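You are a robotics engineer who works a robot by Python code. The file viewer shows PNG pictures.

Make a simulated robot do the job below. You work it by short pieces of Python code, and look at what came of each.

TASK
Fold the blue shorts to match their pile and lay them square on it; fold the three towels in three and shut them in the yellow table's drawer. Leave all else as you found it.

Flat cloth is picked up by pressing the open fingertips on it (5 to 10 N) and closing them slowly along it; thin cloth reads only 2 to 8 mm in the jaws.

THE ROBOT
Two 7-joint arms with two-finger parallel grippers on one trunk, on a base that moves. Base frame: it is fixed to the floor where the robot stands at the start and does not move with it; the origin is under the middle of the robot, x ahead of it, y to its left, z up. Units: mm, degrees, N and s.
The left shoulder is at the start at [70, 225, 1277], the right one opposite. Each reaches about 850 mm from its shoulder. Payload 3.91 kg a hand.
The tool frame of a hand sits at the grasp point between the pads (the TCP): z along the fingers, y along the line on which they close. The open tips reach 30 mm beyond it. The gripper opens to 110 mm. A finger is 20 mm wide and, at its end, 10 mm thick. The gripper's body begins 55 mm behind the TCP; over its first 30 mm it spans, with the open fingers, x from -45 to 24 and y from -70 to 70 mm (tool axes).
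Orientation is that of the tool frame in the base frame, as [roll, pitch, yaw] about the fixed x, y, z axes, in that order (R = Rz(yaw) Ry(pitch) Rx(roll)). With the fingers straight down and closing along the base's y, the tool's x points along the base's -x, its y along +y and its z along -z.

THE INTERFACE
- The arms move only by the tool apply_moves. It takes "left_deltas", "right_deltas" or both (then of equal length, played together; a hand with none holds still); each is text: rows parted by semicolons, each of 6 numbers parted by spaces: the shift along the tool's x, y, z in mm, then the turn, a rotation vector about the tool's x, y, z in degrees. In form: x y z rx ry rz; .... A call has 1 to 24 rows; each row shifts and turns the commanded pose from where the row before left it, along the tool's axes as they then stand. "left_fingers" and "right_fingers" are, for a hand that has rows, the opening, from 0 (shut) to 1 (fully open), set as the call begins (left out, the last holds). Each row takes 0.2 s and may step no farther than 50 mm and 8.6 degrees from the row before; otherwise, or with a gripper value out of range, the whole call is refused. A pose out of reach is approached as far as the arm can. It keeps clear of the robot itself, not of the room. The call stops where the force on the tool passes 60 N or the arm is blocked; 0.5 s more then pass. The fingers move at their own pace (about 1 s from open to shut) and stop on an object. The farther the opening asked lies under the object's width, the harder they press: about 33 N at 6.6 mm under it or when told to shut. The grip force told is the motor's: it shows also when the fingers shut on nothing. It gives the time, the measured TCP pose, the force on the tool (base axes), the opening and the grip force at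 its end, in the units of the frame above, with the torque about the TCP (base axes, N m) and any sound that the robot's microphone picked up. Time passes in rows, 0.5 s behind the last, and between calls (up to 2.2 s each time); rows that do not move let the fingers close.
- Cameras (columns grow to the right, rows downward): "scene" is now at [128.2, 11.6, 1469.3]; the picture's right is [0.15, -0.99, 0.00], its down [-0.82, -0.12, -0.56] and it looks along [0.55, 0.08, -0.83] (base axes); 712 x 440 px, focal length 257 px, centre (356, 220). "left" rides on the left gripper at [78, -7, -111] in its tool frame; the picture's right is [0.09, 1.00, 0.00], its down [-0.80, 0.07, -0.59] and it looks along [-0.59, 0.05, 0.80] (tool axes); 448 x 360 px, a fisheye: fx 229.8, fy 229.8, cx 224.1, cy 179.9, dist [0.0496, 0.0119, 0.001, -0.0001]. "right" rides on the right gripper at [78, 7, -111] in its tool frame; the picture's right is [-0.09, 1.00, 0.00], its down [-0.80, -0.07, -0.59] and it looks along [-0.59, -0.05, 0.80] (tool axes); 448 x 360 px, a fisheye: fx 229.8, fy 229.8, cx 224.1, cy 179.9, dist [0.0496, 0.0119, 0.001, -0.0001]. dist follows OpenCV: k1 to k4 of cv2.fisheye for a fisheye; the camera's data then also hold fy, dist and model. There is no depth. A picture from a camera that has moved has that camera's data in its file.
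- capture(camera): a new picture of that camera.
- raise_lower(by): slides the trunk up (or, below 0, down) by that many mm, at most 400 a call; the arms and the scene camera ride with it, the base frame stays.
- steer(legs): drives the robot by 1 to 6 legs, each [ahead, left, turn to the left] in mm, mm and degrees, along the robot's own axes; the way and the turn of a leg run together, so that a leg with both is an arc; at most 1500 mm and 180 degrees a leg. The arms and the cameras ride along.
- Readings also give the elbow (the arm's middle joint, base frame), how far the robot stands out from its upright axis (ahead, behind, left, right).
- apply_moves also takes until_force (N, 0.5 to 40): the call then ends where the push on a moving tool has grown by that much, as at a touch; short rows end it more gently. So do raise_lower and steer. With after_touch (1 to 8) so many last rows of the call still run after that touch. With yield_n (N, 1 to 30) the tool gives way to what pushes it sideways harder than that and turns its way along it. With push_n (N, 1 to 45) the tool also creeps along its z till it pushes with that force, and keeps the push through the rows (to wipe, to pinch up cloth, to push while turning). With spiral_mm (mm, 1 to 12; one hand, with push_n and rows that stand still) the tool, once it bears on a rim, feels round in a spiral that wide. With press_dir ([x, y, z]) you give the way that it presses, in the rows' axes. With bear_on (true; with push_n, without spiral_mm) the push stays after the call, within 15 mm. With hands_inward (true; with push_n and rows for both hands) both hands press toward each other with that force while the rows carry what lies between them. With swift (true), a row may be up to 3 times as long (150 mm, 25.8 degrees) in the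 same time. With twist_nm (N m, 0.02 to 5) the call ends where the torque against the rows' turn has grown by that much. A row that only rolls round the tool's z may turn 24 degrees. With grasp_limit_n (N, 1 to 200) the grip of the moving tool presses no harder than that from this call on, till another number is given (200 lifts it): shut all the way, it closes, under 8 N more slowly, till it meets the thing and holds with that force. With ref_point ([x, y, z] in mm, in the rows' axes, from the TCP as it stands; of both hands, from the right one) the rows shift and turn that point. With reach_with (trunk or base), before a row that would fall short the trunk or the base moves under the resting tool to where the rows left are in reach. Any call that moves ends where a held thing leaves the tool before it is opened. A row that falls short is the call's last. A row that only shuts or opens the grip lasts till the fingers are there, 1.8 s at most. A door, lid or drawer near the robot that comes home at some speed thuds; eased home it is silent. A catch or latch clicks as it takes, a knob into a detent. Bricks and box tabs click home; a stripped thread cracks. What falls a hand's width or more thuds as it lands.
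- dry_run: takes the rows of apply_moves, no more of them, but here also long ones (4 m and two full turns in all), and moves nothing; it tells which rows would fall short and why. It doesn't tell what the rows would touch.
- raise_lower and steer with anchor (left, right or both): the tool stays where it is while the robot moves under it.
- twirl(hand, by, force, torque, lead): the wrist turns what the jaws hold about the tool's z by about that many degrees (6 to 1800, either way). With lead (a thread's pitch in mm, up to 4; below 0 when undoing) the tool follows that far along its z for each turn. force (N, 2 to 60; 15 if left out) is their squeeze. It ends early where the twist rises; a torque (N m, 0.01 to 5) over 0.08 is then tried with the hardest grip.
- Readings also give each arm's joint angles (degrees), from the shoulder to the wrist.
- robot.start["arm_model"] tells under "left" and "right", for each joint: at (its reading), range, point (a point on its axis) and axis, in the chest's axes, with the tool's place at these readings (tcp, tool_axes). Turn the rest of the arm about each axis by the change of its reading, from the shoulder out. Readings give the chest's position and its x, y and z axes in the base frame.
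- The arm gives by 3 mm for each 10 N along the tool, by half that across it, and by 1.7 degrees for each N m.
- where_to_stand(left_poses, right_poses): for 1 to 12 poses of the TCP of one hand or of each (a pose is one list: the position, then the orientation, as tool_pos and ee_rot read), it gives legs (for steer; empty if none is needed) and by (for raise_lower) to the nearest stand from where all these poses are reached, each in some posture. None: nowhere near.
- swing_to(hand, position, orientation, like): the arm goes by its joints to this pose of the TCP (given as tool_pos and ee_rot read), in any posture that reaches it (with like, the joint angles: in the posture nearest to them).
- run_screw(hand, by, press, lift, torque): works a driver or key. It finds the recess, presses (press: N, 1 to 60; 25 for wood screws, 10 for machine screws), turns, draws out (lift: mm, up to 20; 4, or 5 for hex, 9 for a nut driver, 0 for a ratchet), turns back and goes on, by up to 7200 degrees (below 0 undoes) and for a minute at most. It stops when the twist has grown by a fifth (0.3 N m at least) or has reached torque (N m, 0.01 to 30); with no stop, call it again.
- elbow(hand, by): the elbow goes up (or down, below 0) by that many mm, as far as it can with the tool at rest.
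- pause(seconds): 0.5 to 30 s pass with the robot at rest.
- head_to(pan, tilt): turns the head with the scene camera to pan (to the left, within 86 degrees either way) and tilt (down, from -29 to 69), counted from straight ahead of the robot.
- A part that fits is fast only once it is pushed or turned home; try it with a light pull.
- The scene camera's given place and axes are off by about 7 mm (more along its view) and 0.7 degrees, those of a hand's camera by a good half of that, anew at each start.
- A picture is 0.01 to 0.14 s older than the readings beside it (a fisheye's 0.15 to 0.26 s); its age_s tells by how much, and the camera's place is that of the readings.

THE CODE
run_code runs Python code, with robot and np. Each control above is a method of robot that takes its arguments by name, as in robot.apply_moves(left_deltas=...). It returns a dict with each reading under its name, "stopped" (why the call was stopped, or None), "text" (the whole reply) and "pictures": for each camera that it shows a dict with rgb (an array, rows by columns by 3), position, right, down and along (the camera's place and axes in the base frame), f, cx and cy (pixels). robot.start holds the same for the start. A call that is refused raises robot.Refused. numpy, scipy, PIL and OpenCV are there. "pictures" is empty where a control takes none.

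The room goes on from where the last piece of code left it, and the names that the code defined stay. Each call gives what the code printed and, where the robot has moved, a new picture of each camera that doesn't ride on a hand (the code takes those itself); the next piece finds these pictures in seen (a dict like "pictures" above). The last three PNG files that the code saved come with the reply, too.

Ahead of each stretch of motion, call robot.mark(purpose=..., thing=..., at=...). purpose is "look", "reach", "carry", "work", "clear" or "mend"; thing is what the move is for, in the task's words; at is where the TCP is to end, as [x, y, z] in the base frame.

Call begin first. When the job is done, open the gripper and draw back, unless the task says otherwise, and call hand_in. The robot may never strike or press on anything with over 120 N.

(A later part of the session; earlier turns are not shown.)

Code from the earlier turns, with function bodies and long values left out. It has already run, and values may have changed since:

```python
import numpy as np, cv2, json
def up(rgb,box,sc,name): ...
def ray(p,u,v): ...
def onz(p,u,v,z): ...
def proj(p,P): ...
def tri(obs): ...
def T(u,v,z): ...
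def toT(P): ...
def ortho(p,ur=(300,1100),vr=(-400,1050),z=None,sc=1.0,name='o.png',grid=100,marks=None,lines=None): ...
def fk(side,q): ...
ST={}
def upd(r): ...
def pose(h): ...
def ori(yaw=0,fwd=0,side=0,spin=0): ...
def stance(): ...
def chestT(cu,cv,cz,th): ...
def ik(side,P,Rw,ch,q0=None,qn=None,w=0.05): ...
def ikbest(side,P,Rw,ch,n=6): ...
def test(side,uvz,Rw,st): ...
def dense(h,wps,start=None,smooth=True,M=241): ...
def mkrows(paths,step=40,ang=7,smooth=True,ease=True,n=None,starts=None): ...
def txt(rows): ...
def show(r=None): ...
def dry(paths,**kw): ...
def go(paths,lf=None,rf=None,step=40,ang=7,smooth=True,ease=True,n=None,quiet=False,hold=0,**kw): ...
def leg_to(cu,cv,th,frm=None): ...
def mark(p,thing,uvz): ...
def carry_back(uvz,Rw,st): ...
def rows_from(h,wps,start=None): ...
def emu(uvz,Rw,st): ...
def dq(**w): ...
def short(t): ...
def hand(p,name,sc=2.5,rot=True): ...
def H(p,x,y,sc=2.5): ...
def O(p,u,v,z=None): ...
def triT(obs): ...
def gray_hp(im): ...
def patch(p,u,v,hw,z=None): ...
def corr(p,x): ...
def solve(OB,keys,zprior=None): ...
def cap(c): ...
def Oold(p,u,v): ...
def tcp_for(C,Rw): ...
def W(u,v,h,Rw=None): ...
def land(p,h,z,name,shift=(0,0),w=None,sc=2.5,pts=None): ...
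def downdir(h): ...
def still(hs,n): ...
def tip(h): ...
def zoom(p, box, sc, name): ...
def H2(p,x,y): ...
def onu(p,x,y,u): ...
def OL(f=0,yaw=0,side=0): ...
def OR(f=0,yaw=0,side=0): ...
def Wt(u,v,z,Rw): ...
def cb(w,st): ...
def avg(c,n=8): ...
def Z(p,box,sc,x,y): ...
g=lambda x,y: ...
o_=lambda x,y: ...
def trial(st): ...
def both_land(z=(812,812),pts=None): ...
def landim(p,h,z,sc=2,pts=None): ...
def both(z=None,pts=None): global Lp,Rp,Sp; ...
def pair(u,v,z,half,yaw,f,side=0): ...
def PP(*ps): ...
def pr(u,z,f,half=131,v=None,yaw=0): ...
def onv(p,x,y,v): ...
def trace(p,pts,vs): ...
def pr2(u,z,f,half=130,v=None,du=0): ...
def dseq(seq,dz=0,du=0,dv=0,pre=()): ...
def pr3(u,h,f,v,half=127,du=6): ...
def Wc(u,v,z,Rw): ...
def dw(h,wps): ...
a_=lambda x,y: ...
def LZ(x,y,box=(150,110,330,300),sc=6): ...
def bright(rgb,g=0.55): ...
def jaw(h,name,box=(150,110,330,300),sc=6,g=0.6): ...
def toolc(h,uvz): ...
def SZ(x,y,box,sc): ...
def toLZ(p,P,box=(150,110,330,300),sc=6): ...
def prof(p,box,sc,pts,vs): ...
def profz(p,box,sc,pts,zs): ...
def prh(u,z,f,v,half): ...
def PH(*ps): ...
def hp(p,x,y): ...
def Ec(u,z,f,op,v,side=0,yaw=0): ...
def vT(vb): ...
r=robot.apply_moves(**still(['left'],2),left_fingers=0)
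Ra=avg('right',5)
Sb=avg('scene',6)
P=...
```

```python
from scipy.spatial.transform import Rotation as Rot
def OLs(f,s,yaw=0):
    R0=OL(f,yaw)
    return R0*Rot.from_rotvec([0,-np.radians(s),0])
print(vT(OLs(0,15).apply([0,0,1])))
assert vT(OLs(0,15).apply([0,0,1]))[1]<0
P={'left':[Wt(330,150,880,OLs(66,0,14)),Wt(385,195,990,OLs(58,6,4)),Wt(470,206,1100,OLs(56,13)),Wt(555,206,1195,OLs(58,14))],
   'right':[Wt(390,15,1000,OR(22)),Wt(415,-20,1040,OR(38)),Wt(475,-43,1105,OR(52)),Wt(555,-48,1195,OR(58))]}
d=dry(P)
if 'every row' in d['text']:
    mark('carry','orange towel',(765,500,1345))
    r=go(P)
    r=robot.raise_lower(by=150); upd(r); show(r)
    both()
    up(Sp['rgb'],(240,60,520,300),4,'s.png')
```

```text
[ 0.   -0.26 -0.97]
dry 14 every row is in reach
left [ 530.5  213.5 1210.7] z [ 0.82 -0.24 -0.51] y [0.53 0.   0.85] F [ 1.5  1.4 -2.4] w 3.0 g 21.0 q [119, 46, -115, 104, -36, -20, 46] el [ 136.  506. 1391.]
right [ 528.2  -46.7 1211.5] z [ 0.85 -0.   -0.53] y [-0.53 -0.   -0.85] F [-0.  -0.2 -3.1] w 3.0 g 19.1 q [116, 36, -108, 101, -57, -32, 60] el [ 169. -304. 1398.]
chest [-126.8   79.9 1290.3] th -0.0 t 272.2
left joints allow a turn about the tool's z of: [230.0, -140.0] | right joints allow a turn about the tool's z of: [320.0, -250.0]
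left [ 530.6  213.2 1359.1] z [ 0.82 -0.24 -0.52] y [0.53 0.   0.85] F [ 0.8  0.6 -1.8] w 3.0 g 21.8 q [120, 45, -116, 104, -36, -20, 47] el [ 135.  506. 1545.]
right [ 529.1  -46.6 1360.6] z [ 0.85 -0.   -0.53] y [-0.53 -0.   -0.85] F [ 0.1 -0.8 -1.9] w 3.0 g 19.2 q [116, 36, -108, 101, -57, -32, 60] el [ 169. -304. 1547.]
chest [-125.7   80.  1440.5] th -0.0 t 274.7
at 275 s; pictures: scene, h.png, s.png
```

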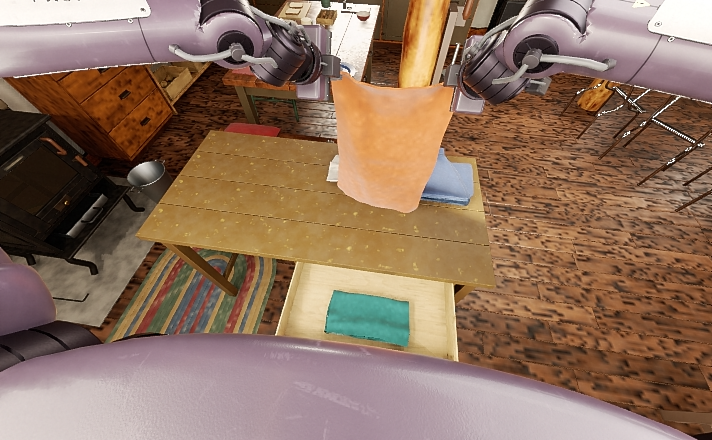

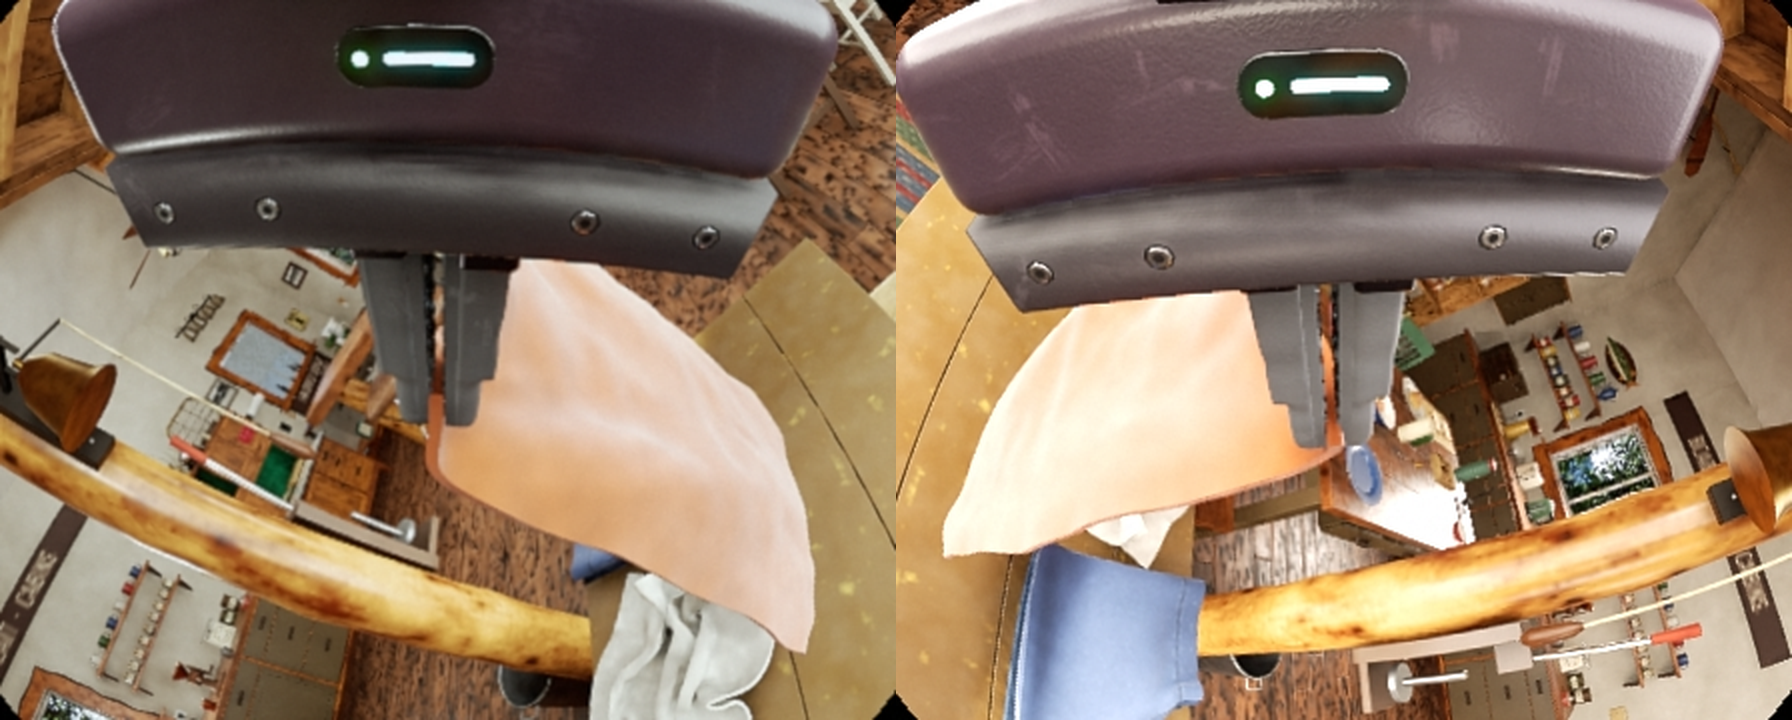

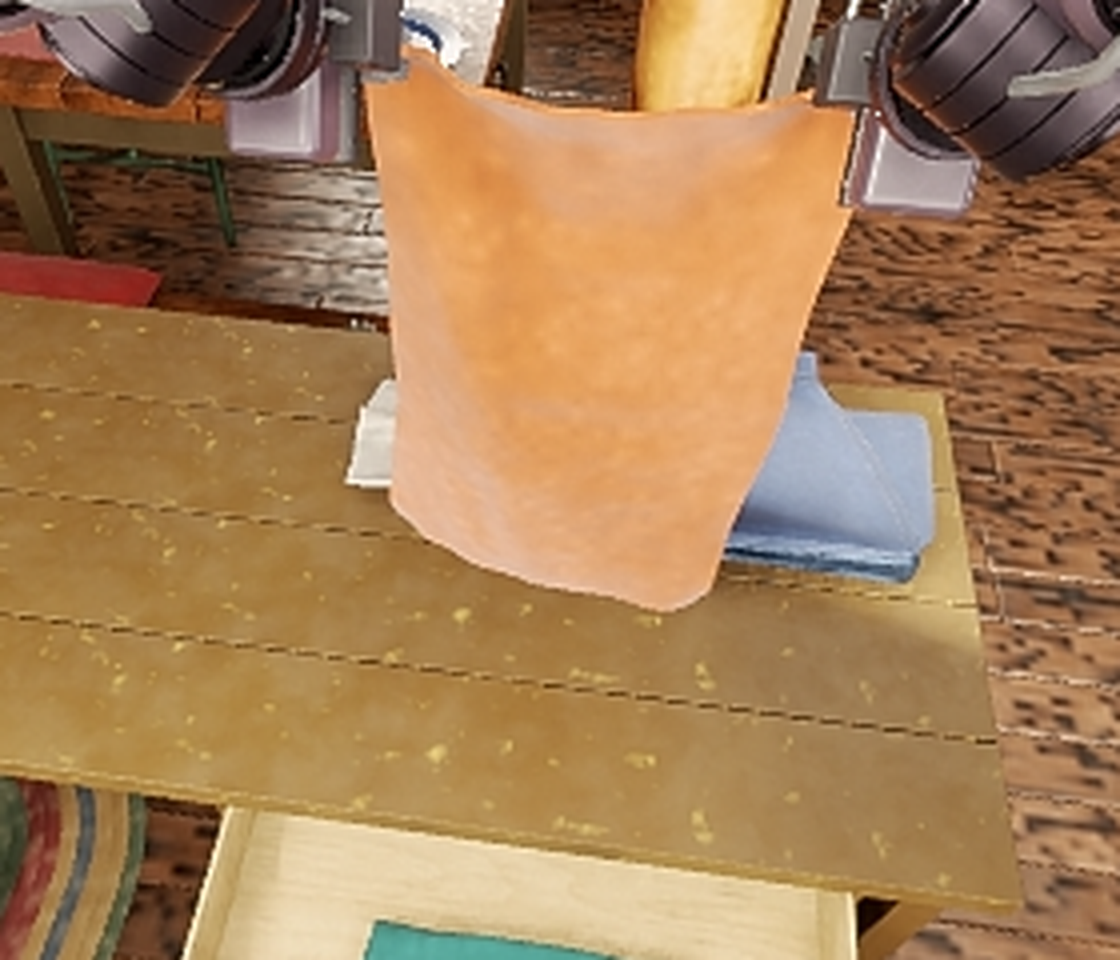

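```python
b3=(240,60,520,300)
print(tip('left'),tip('right'))
print('BL',triT([H2(Lp,806,652),(Sp,*SZ(392,503,b3,4))]))
for s in [(712,590),(680,608),(700,600)]:
    print('BR',s,triT([H2(Rp,944-896,556),(Sp,*SZ(*s,b3,4))]))
Sb=avg('scene',8); up(Sb['rgb'],(325,150,445,225),10,'s.png')
La=jaw('left','l1.png',box=(260,110,440,345),sc=4,g=1.0)
Ra=jaw('right','r1.png',box=(10,130,240,300),sc=5,g=1.6)
```

```text
[ 557.30750369  215.6284487  1342.34250146] [ 554.57847001  -46.75016815 1344.74706727]
BL (array([596.6, 237.9, 933.8]), [2.9, 2.9])
BR (712, 590) (array([541. , -49.3, 929.4]), [3.7, 3.7])
BR (680, 608) (array([556.9, -36.5, 872.2]), [9.1, 9.1])
BR (700, 600) (array([547.3, -44.8, 904.1]), [4.7, 4.7])
at 278 s; pictures: s.png, l1.png, r1.png
```

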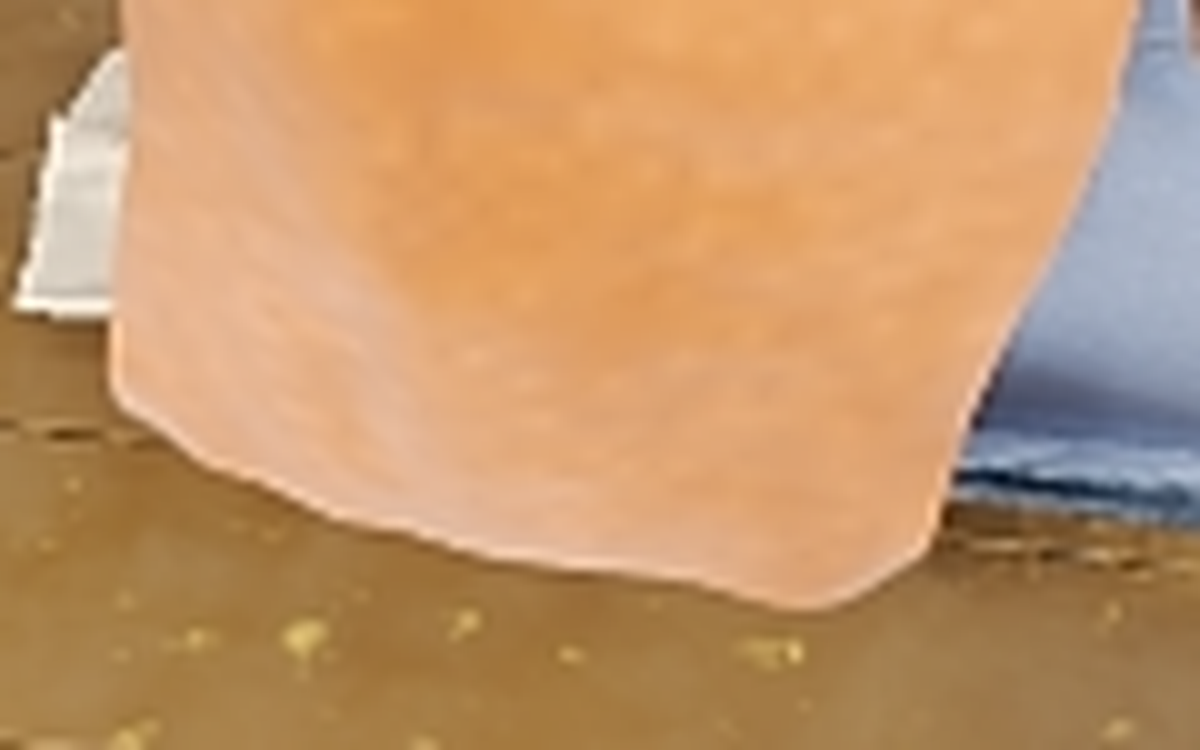

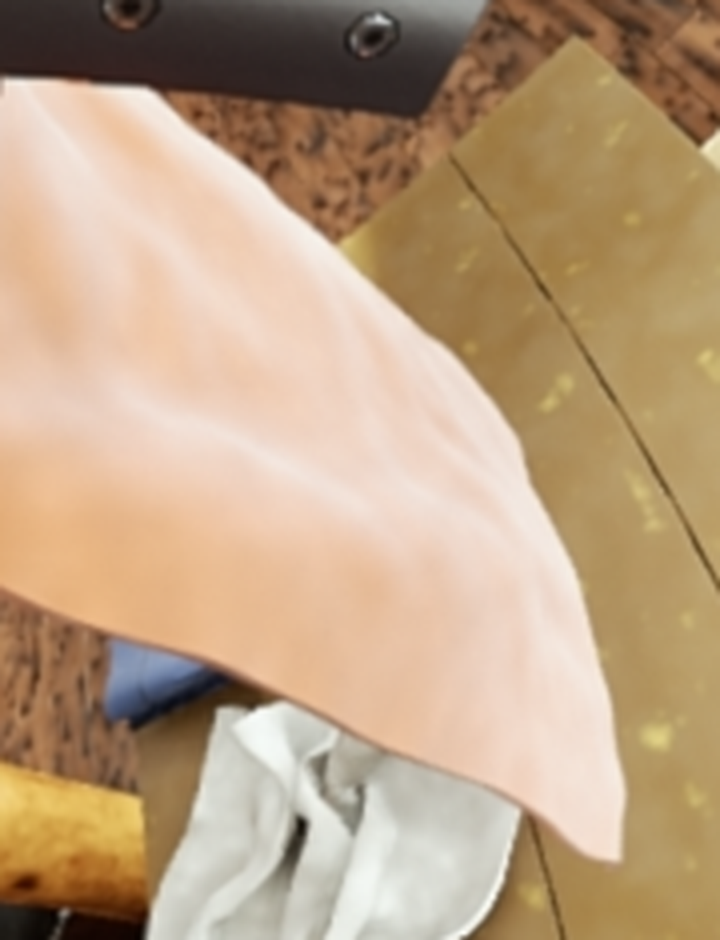

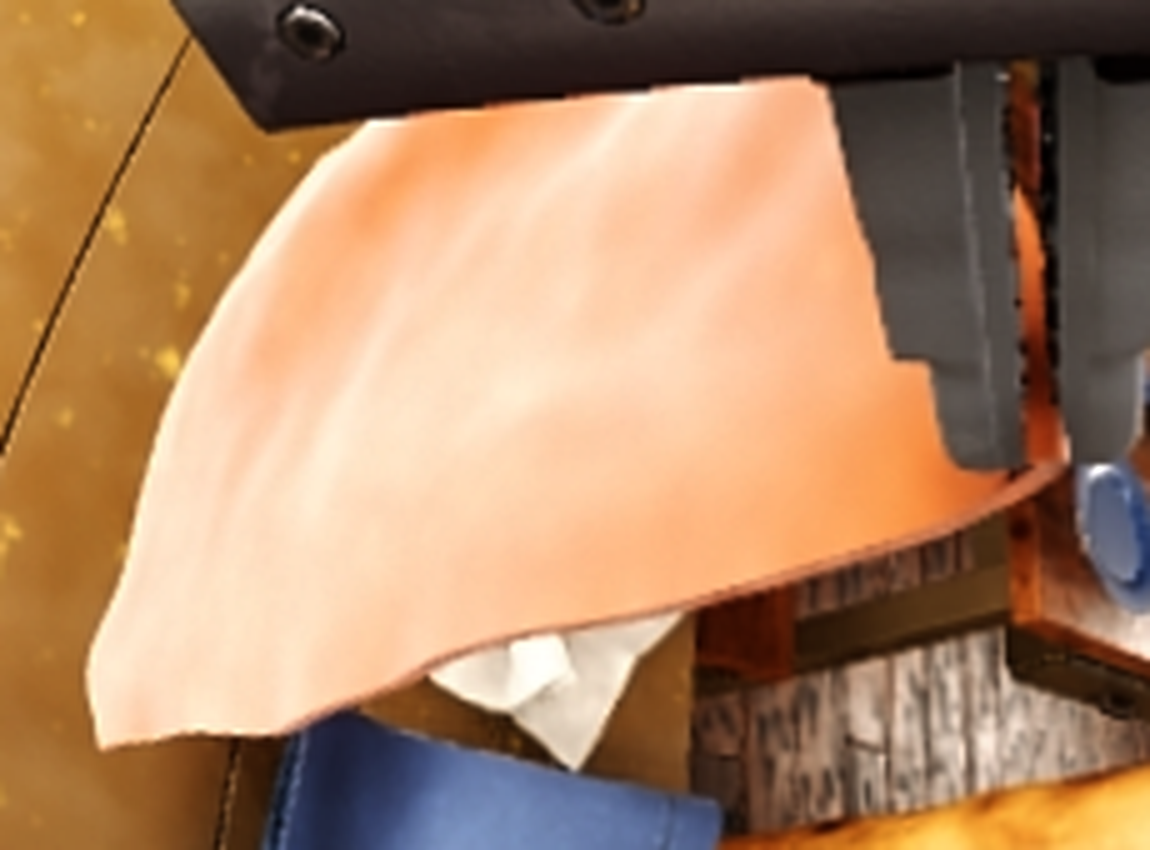

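```python
print(pose('left')[0],toT(pose('left')[0]),vT(pose('left')[1].apply([0,0,1])),ST['left_tool_pos'],ST['left_ee_rot'])
print(tip('left'))
import dis
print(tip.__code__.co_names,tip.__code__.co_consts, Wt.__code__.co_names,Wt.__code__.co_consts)
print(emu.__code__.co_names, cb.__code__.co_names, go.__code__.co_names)
```

```text
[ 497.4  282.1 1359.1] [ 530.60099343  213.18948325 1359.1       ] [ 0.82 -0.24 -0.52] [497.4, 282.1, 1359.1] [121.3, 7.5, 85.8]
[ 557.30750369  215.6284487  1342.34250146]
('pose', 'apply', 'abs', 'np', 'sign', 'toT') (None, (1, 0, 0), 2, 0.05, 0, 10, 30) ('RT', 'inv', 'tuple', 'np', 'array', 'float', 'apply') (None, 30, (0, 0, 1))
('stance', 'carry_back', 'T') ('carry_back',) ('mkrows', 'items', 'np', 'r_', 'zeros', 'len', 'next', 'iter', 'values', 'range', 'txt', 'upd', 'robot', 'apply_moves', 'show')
at 278 s; pictures: none, as the robot has not moved
```

```python
def pro(u,z,f,v,half=129,s=14,du=0,dz=0):
    return (Wt(u+du,v+half,z+dz,OLs(f,s)),Wt(u,v-half,z,OR(f)))
seq=[(770,1243,58),(735,1219,57),(650,1179,52),(545,1120,45),(430,990,32),(378,935,22),(366,915,16),(400,925,6),(470,885,-6),(530,826,-15),(560,832,-10),(585,872,-3)]
c,_=stance()
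P=PH(*[pro(u-(60-c[0]),z,f,c[1]) for u,z,f in seq])
d=dry(P,step=60,ang=12)
```

```text
dry 23 every row is in reach
at 279 s; pictures: scene
```

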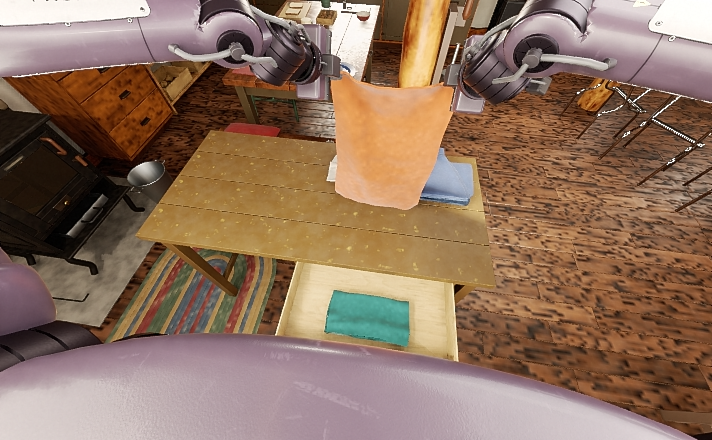

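```python
lg=leg_to(72,515,0); print(lg)
r=robot.steer(legs=[list(map(float,lg))]); upd(r); show(r)
both()
```

```text
[197.7, 435.0, 0.02]
left [ 730.   649.  1359.5] z [ 0.82 -0.25 -0.51] y [0.53 0.   0.85] F [ 1.5  2.1 -1.3] w 3.0 g 21.3 q [120, 45, -116, 104, -36, -20, 48] el [ 334.  940. 1546.]
right [ 727.6  389.  1361.2] z [ 0.85 -0.01 -0.53] y [-0.53 -0.   -0.85] F [ 0.8 -0.6 -1.9] w 3.0 g 18.3 q [116, 36, -108, 101, -57, -32, 60] el [ 364.  129. 1548.]
chest [  74.6  519.9 1440.4] th -0.2 t 281.8
at 282 s; pictures: scene, h.png
```

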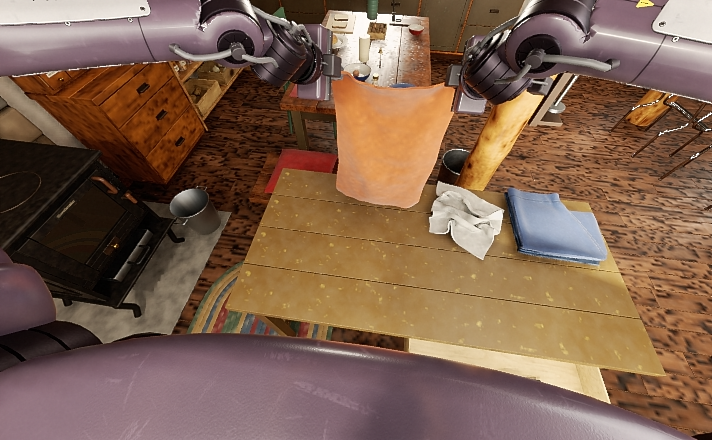

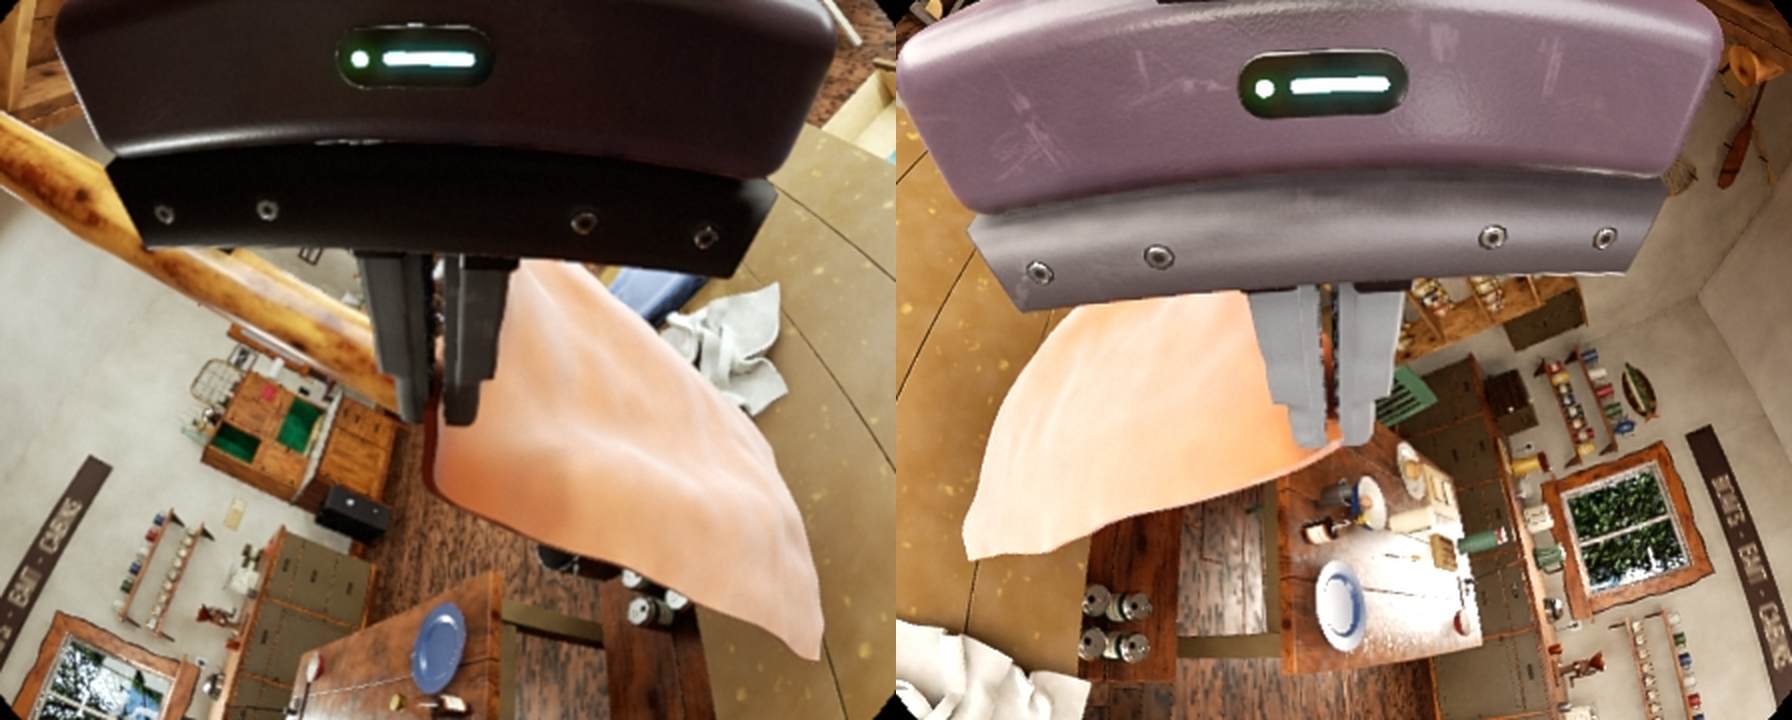

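```python
VC=516
seq=[(792,1278,58),(765,1238,57),(680,1190,52),(560,1128,45),(445,998,32)]
P=PH(*[pro(u,z,f,VC) for u,z,f in seq])
d=dry(P)
if 'every row' in d['text']:
    mark('work','orange towel',(445,VC,998))
    r=go(P)
    Sb=avg('scene',8)
    ortho(Sb,(340,840),(266,766),z=809,sc=2.0,name='o.png',grid=50)
    both()
```

```text
dry 14 every row is in reach
left [ 428.9  650.7 1022.9] z [ 0.52 -0.24 -0.82] y [ 0.85 -0.    0.53] F [2.2 0.6 0.4] w 3.0 g 21.4 q [71, 61, -124, 129, -5, -48, 21] el [ 282.  994. 1377.]
right [ 428.9  385.2 1024. ] z [ 0.53  0.   -0.85] y [-0.85 -0.   -0.53] F [-0.7 -0.7 -0.8] w 3.0 g 18.6 q [84, 35, -128, 126, -50, -59, 80] el [ 386.  131. 1401.]
chest [  69.6  515.7 1439.6] th -0.2 t 288.1
left joints allow a turn about the tool's z of: [200.0, -160.0] | right joints allow a turn about the tool's z of: [290.0, -270.0]
at 289 s; pictures: scene, o.png, h.png
```

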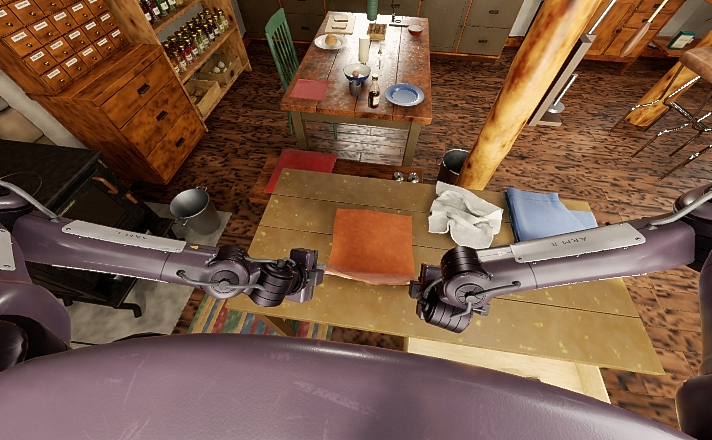

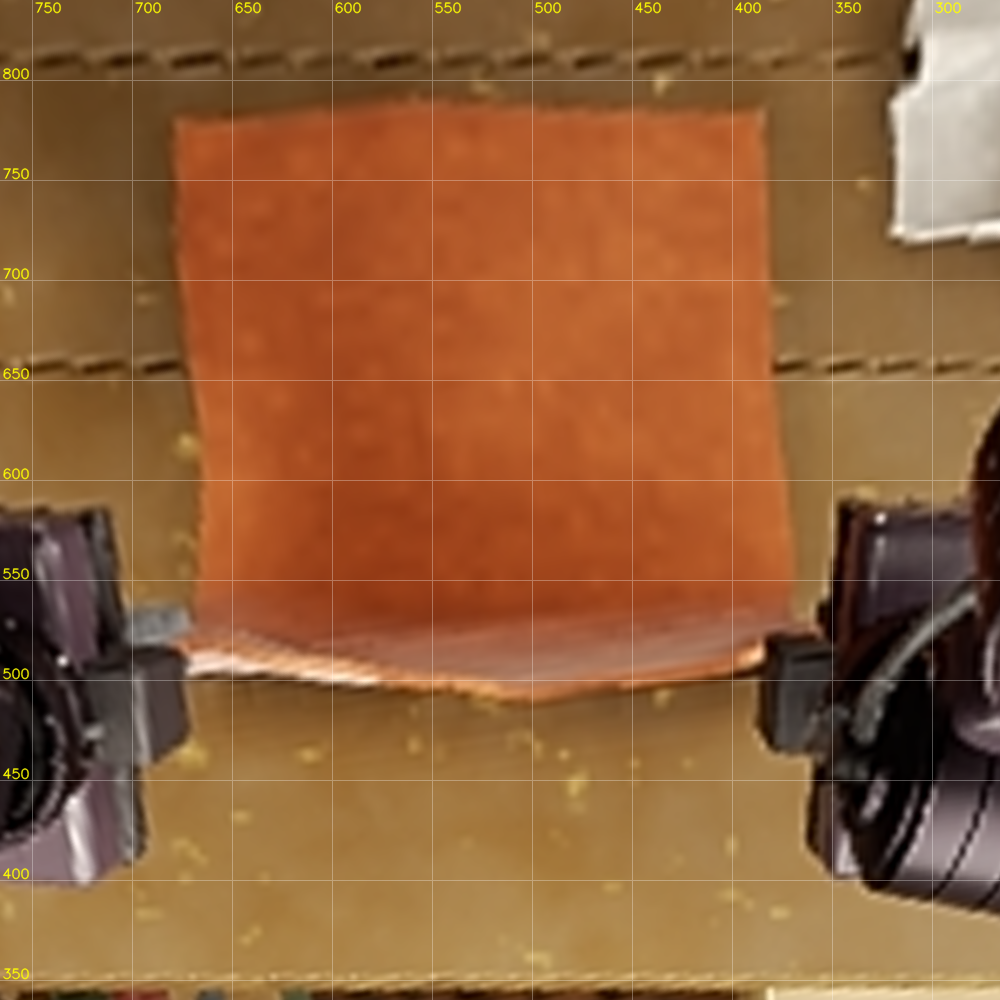

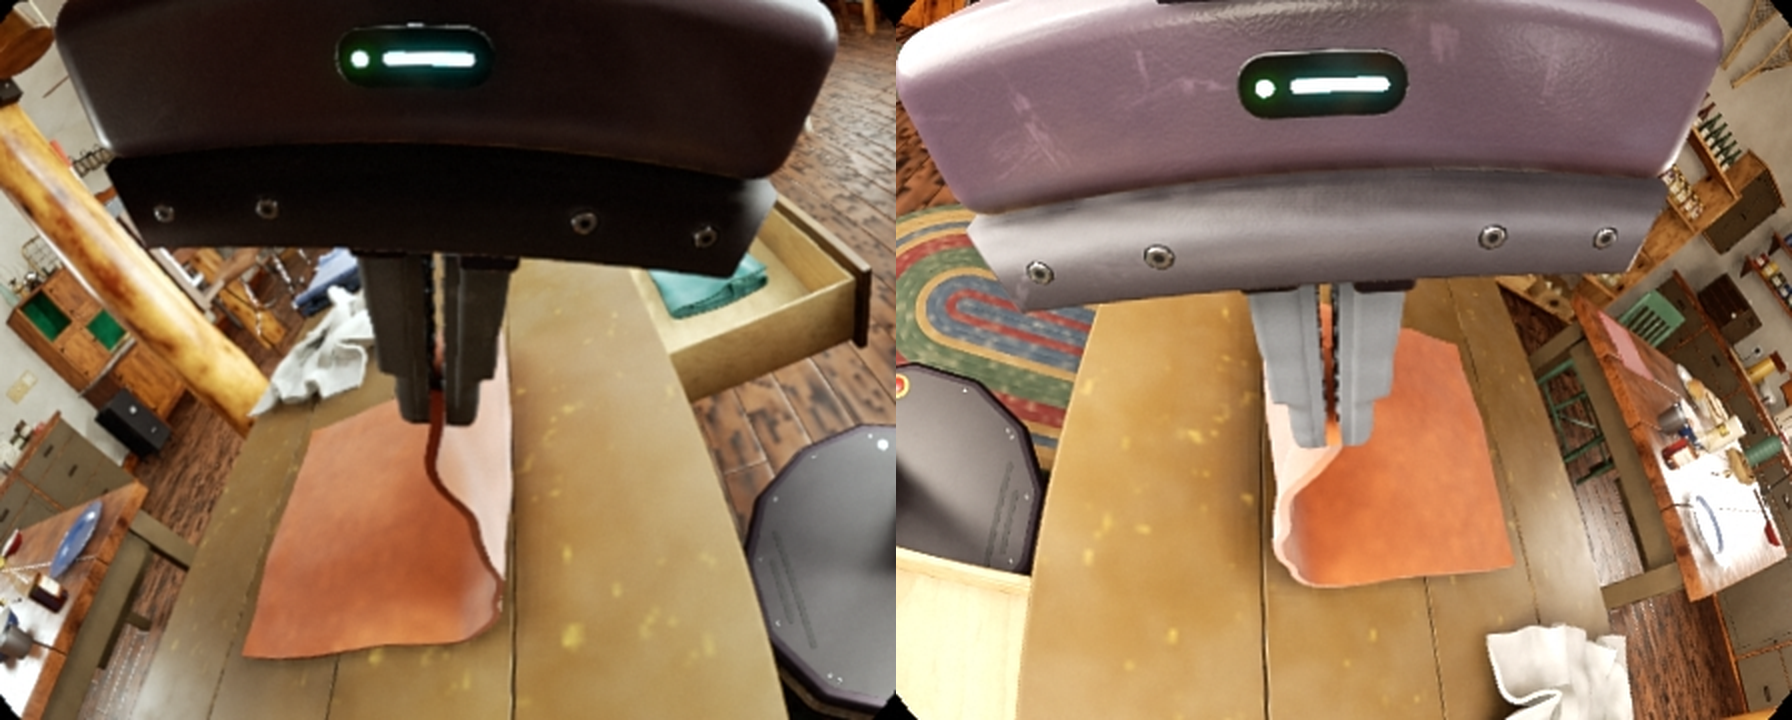

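```python
for last in [(318,885,12),(330,870,10),(345,865,8)]:
    seq=[(385,935,23),last]
    P=PH(*[pro(u,z,f,VC+4) for u,z,f in seq])
    P2_=PH(*[pro(u,z,f,VC+6) for u,z,f in [(350,925,8),(420,925,2),(490,885,-7),(545,826,-15),(575,832,-10),(600,872,-3)]])
    print(last); d=dry({k:P[k]+P2_[k] for k in P})
```

```text
(318, 885, 12)
dry 15 every row is in reach
(330, 870, 10)
dry 15 every row is in reach
(345, 865, 8)
dry 15 every row is in reach
at 289 s; pictures: scene
```

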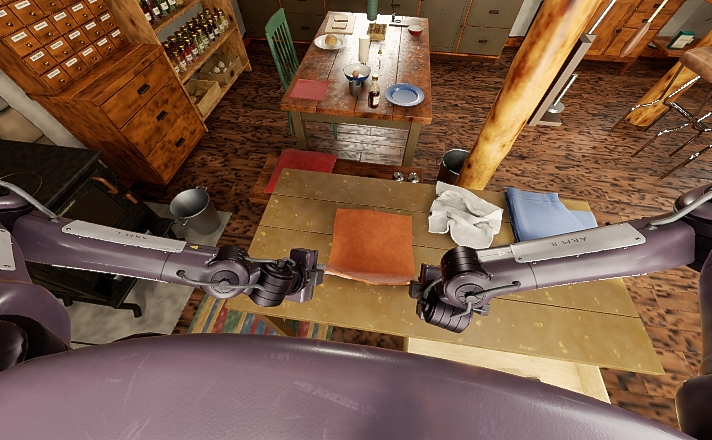

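```python
done=False
for last in [(285,880,14),(295,876,12),(305,872,10)]:
    seq=[(378,930,23),last]
    P=PH(*[pro(u,z,f,VC+6) for u,z,f in seq])
    P2_=PH(*[pro(u,z,f,VC+6) for u,z,f in [(335,925,8),(420,925,2),(490,885,-7),(545,826,-15)]])
    print(last); d=dry({k:P[k]+P2_[k] for k in P})
    if 'every row' in d['text']:
        r=go(P,step=34); done=True
        Sb=avg('scene',8)
        ortho(Sb,(340,840),(266,766),z=809,sc=2.0,name='o.png',grid=50)
        both()
        break
```

```text
(285, 880, 14)
dry 15 every row is in reach
left [277.7 657.8 908.5] z [ 0.23 -0.25 -0.94] y [0.97 0.   0.24] F [ 1.9  0.8 -0.2] w 3.0 g 21.1 q [44, 58, -122, 120, 3, -44, 15] el [ 250.  985. 1311.]
right [277.  392.7 908.9] z [ 0.24  0.   -0.97] y [-0.97  0.   -0.24] F [ 0.1 -0.2 -0.4] w 3.0 g 18.5 q [60, 33, -131, 117, -36, -60, 67] el [ 353.  139. 1300.]
chest [  67.9  515.9 1441. ] th -0.2 t 290.7
left joints allow a turn about the tool's z of: [200.0, -170.0] | right joints allow a turn about the tool's z of: [290.0, -260.0]
at 291 s; pictures: scene, o.png, h.png
```

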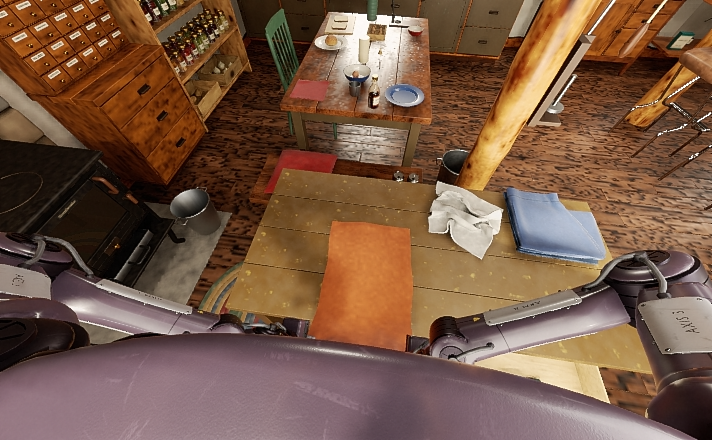

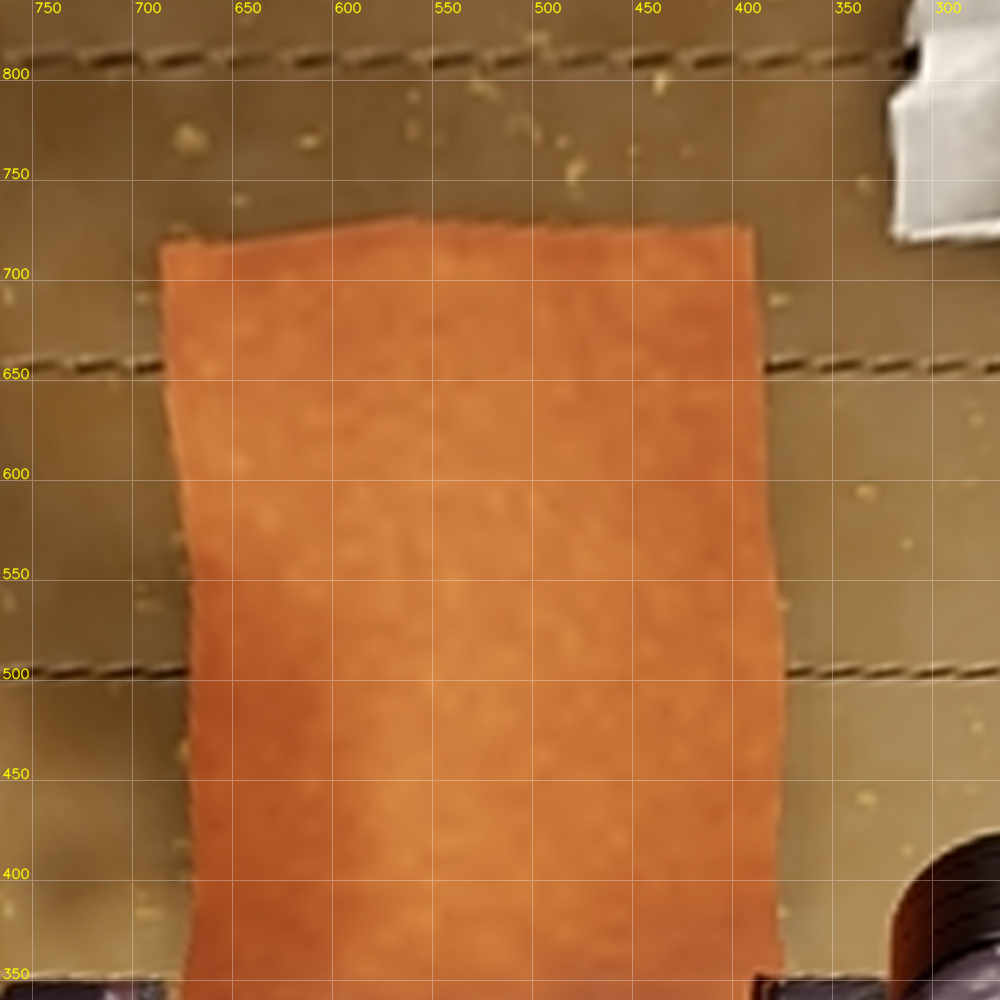

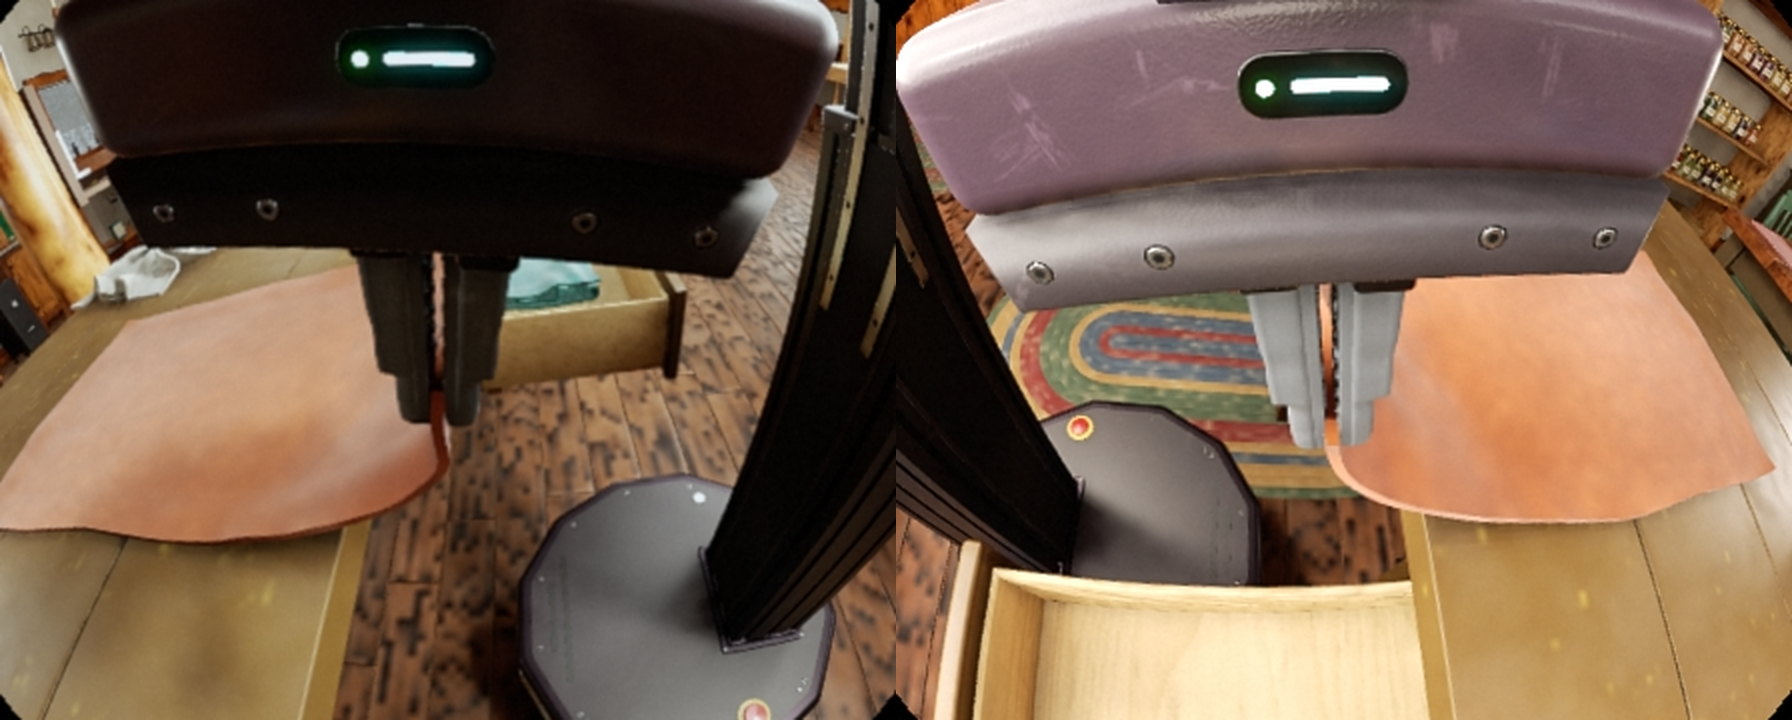

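```python
def pro(u,z,f,v,half=130,s=14,du=0,dz=0):
    return (Wt(u+du,v+half,z+dz,OLs(f,s)),Wt(u,v-half,z,OR(f)))
seq=[(335,926,8,525,0),(420,934,2,528,-1),(495,890,-7,530,-3),(546,828,-15,530,-5)]
P=PH(*[pro(u,z,f,v,du=du) for u,z,f,v,du in seq])
d=dry(P,step=30)
if 'every row' in d['text']:
    mark('work','orange towel',(546,530,828))
    r=go(P,step=30)
    Sb=avg('scene',8)
    ortho(Sb,(340,840),(266,766),z=812,sc=2.0,name='o.png',grid=50)
    both()
```

```text
dry 13 every row is in reach
left [549.5 668.5 856.3] z [-0.25 -0.24 -0.94] y [ 0.97  0.   -0.26] F [-0.7  0.4  1.1] w 3.0 g 21.2 q [60, 14, -108, 36, -59, 20, 28] el [ 389.  790. 1287.]
right [557.5 402.  855.4] z [-0.26 -0.   -0.97] y [-0.97 -0.    0.26] F [-0.9  0.6  1.3] w 2.8 g 18.6 q [59, -9, -132, 15, -60, 31, 38] el [ 381.  349. 1280.]
chest [  71.9  515.8 1440.8] th -0.2 t 295.1
left joints allow a turn about the tool's z of: [230.0, -180.0] | right joints allow a turn about the tool's z of: [130.0, -230.0]
at 295 s; pictures: scene, o.png, h.png
```

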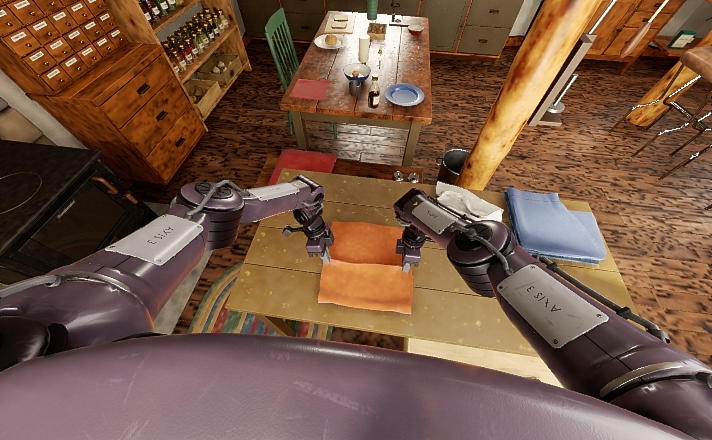

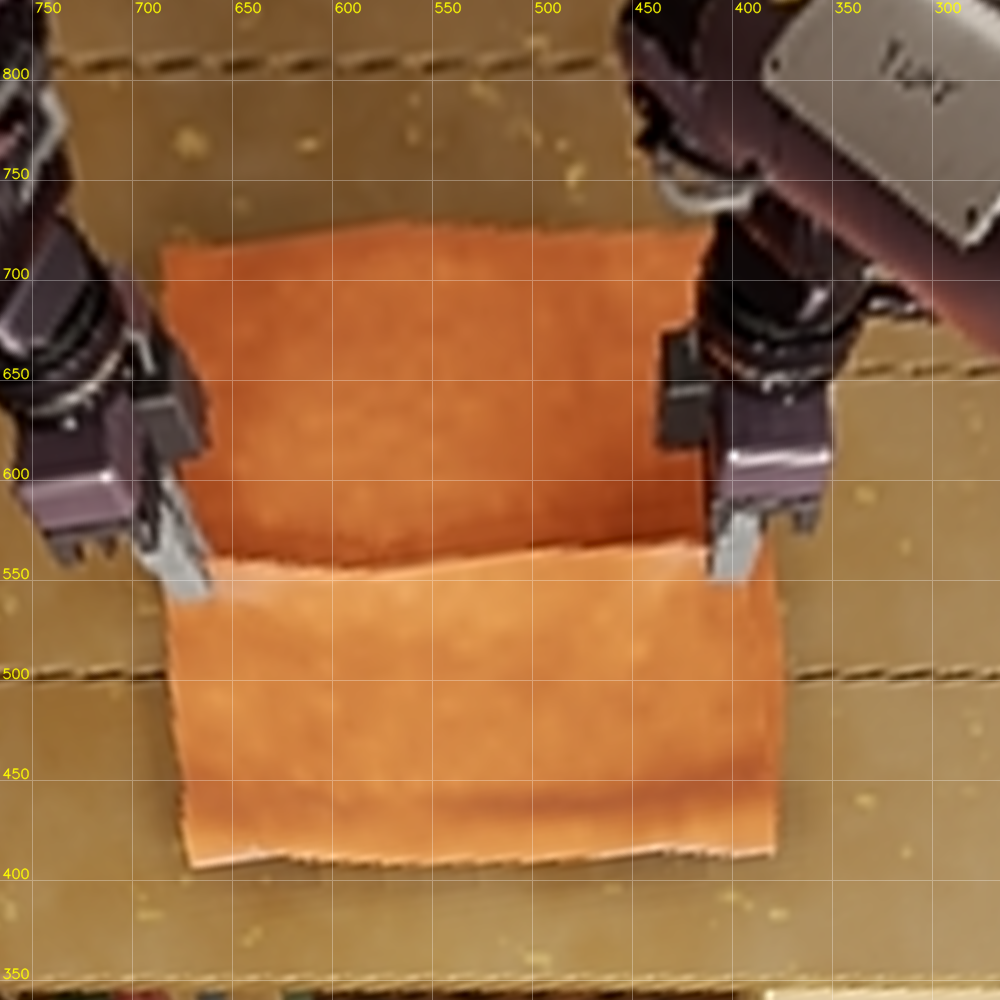

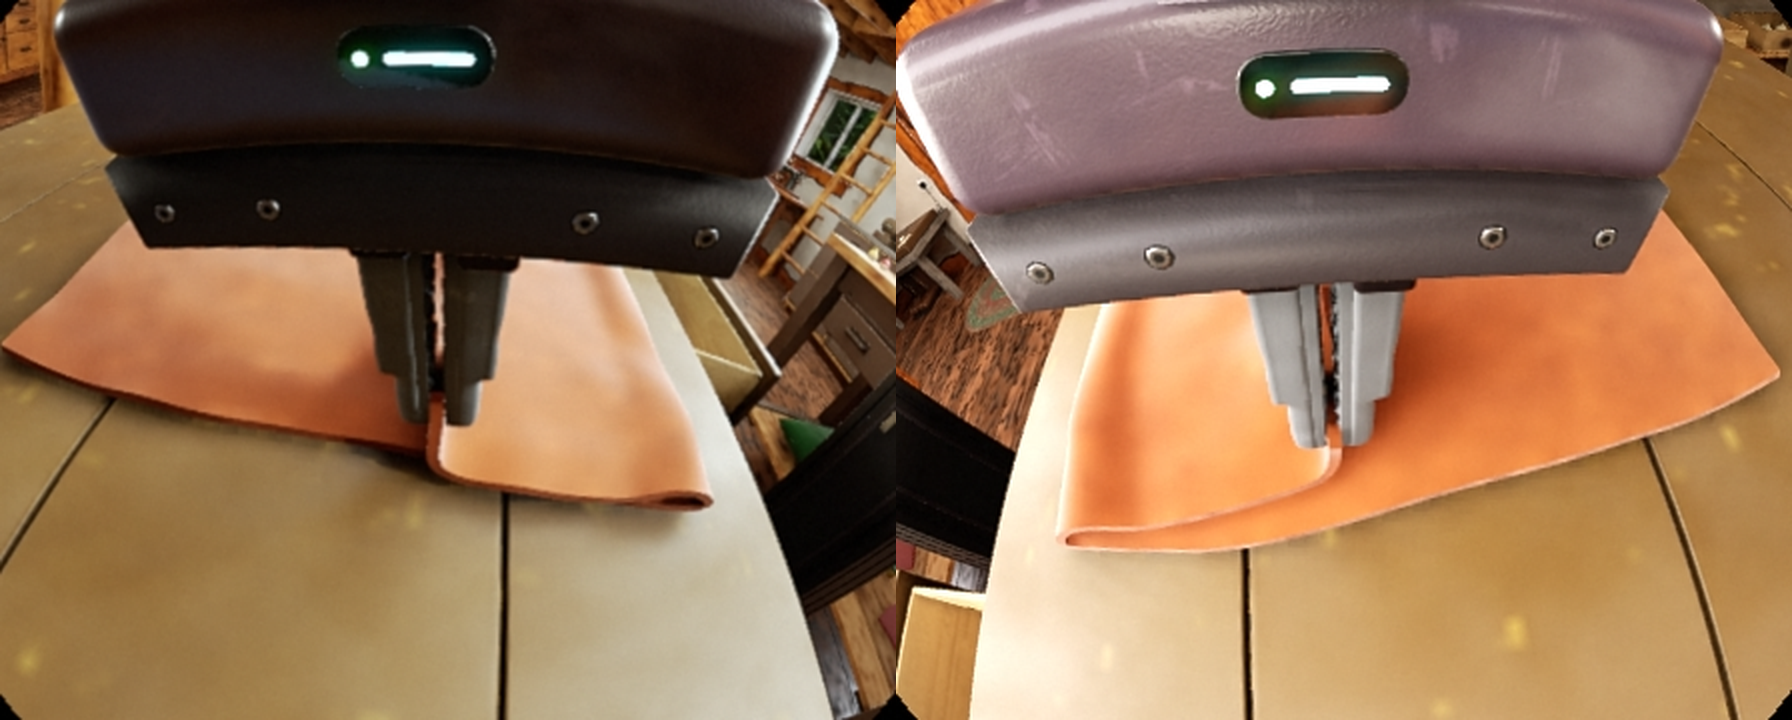

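```python
r=go(PH(pro(543,828,-15,521,du=-5)),n=2,quiet=True)
P=PH(pro(572,832,-10,521,du=-5,s=12),pro(600,862,-3,526,du=-5,s=6))
d=dry(P)
if 'every row' in d['text']:
    mark('reach','orange towel',(706,538,806))
    r=go(P,lf=36/110,rf=36/110,n=5,quiet=True)
    r=robot.raise_lower(by=-150,anchor='both'); upd(r); show(r)
    Sb=avg('scene',8)
    ortho(Sb,(340,840),(266,766),z=812,sc=2.0,name='o.png',grid=50)
    both()
```

```text
dry 4 every row is in reach
left [595.5 659.5 892.6] z [-0.05 -0.11 -0.99] y [ 1.   -0.   -0.05] F [0.9 0.5 0. ] w 36.1 g 0.0 q [81, 30, -101, 76, -70, 2, 46] el [ 402.  872. 1246.]
right [597.8 395.1 894.7] z [-0.05  0.   -1.  ] y [-1.    0.    0.05] F [-0.5 -0.3  0.7] w 35.9 g 0.1 q [82, 21, -102, 71, -74, 0, 50] el [ 416.  197. 1247.]
chest [  71.3  515.4 1292.3] th -0.2 t 301.2
at 301 s; pictures: scene, o.png, h.png
```

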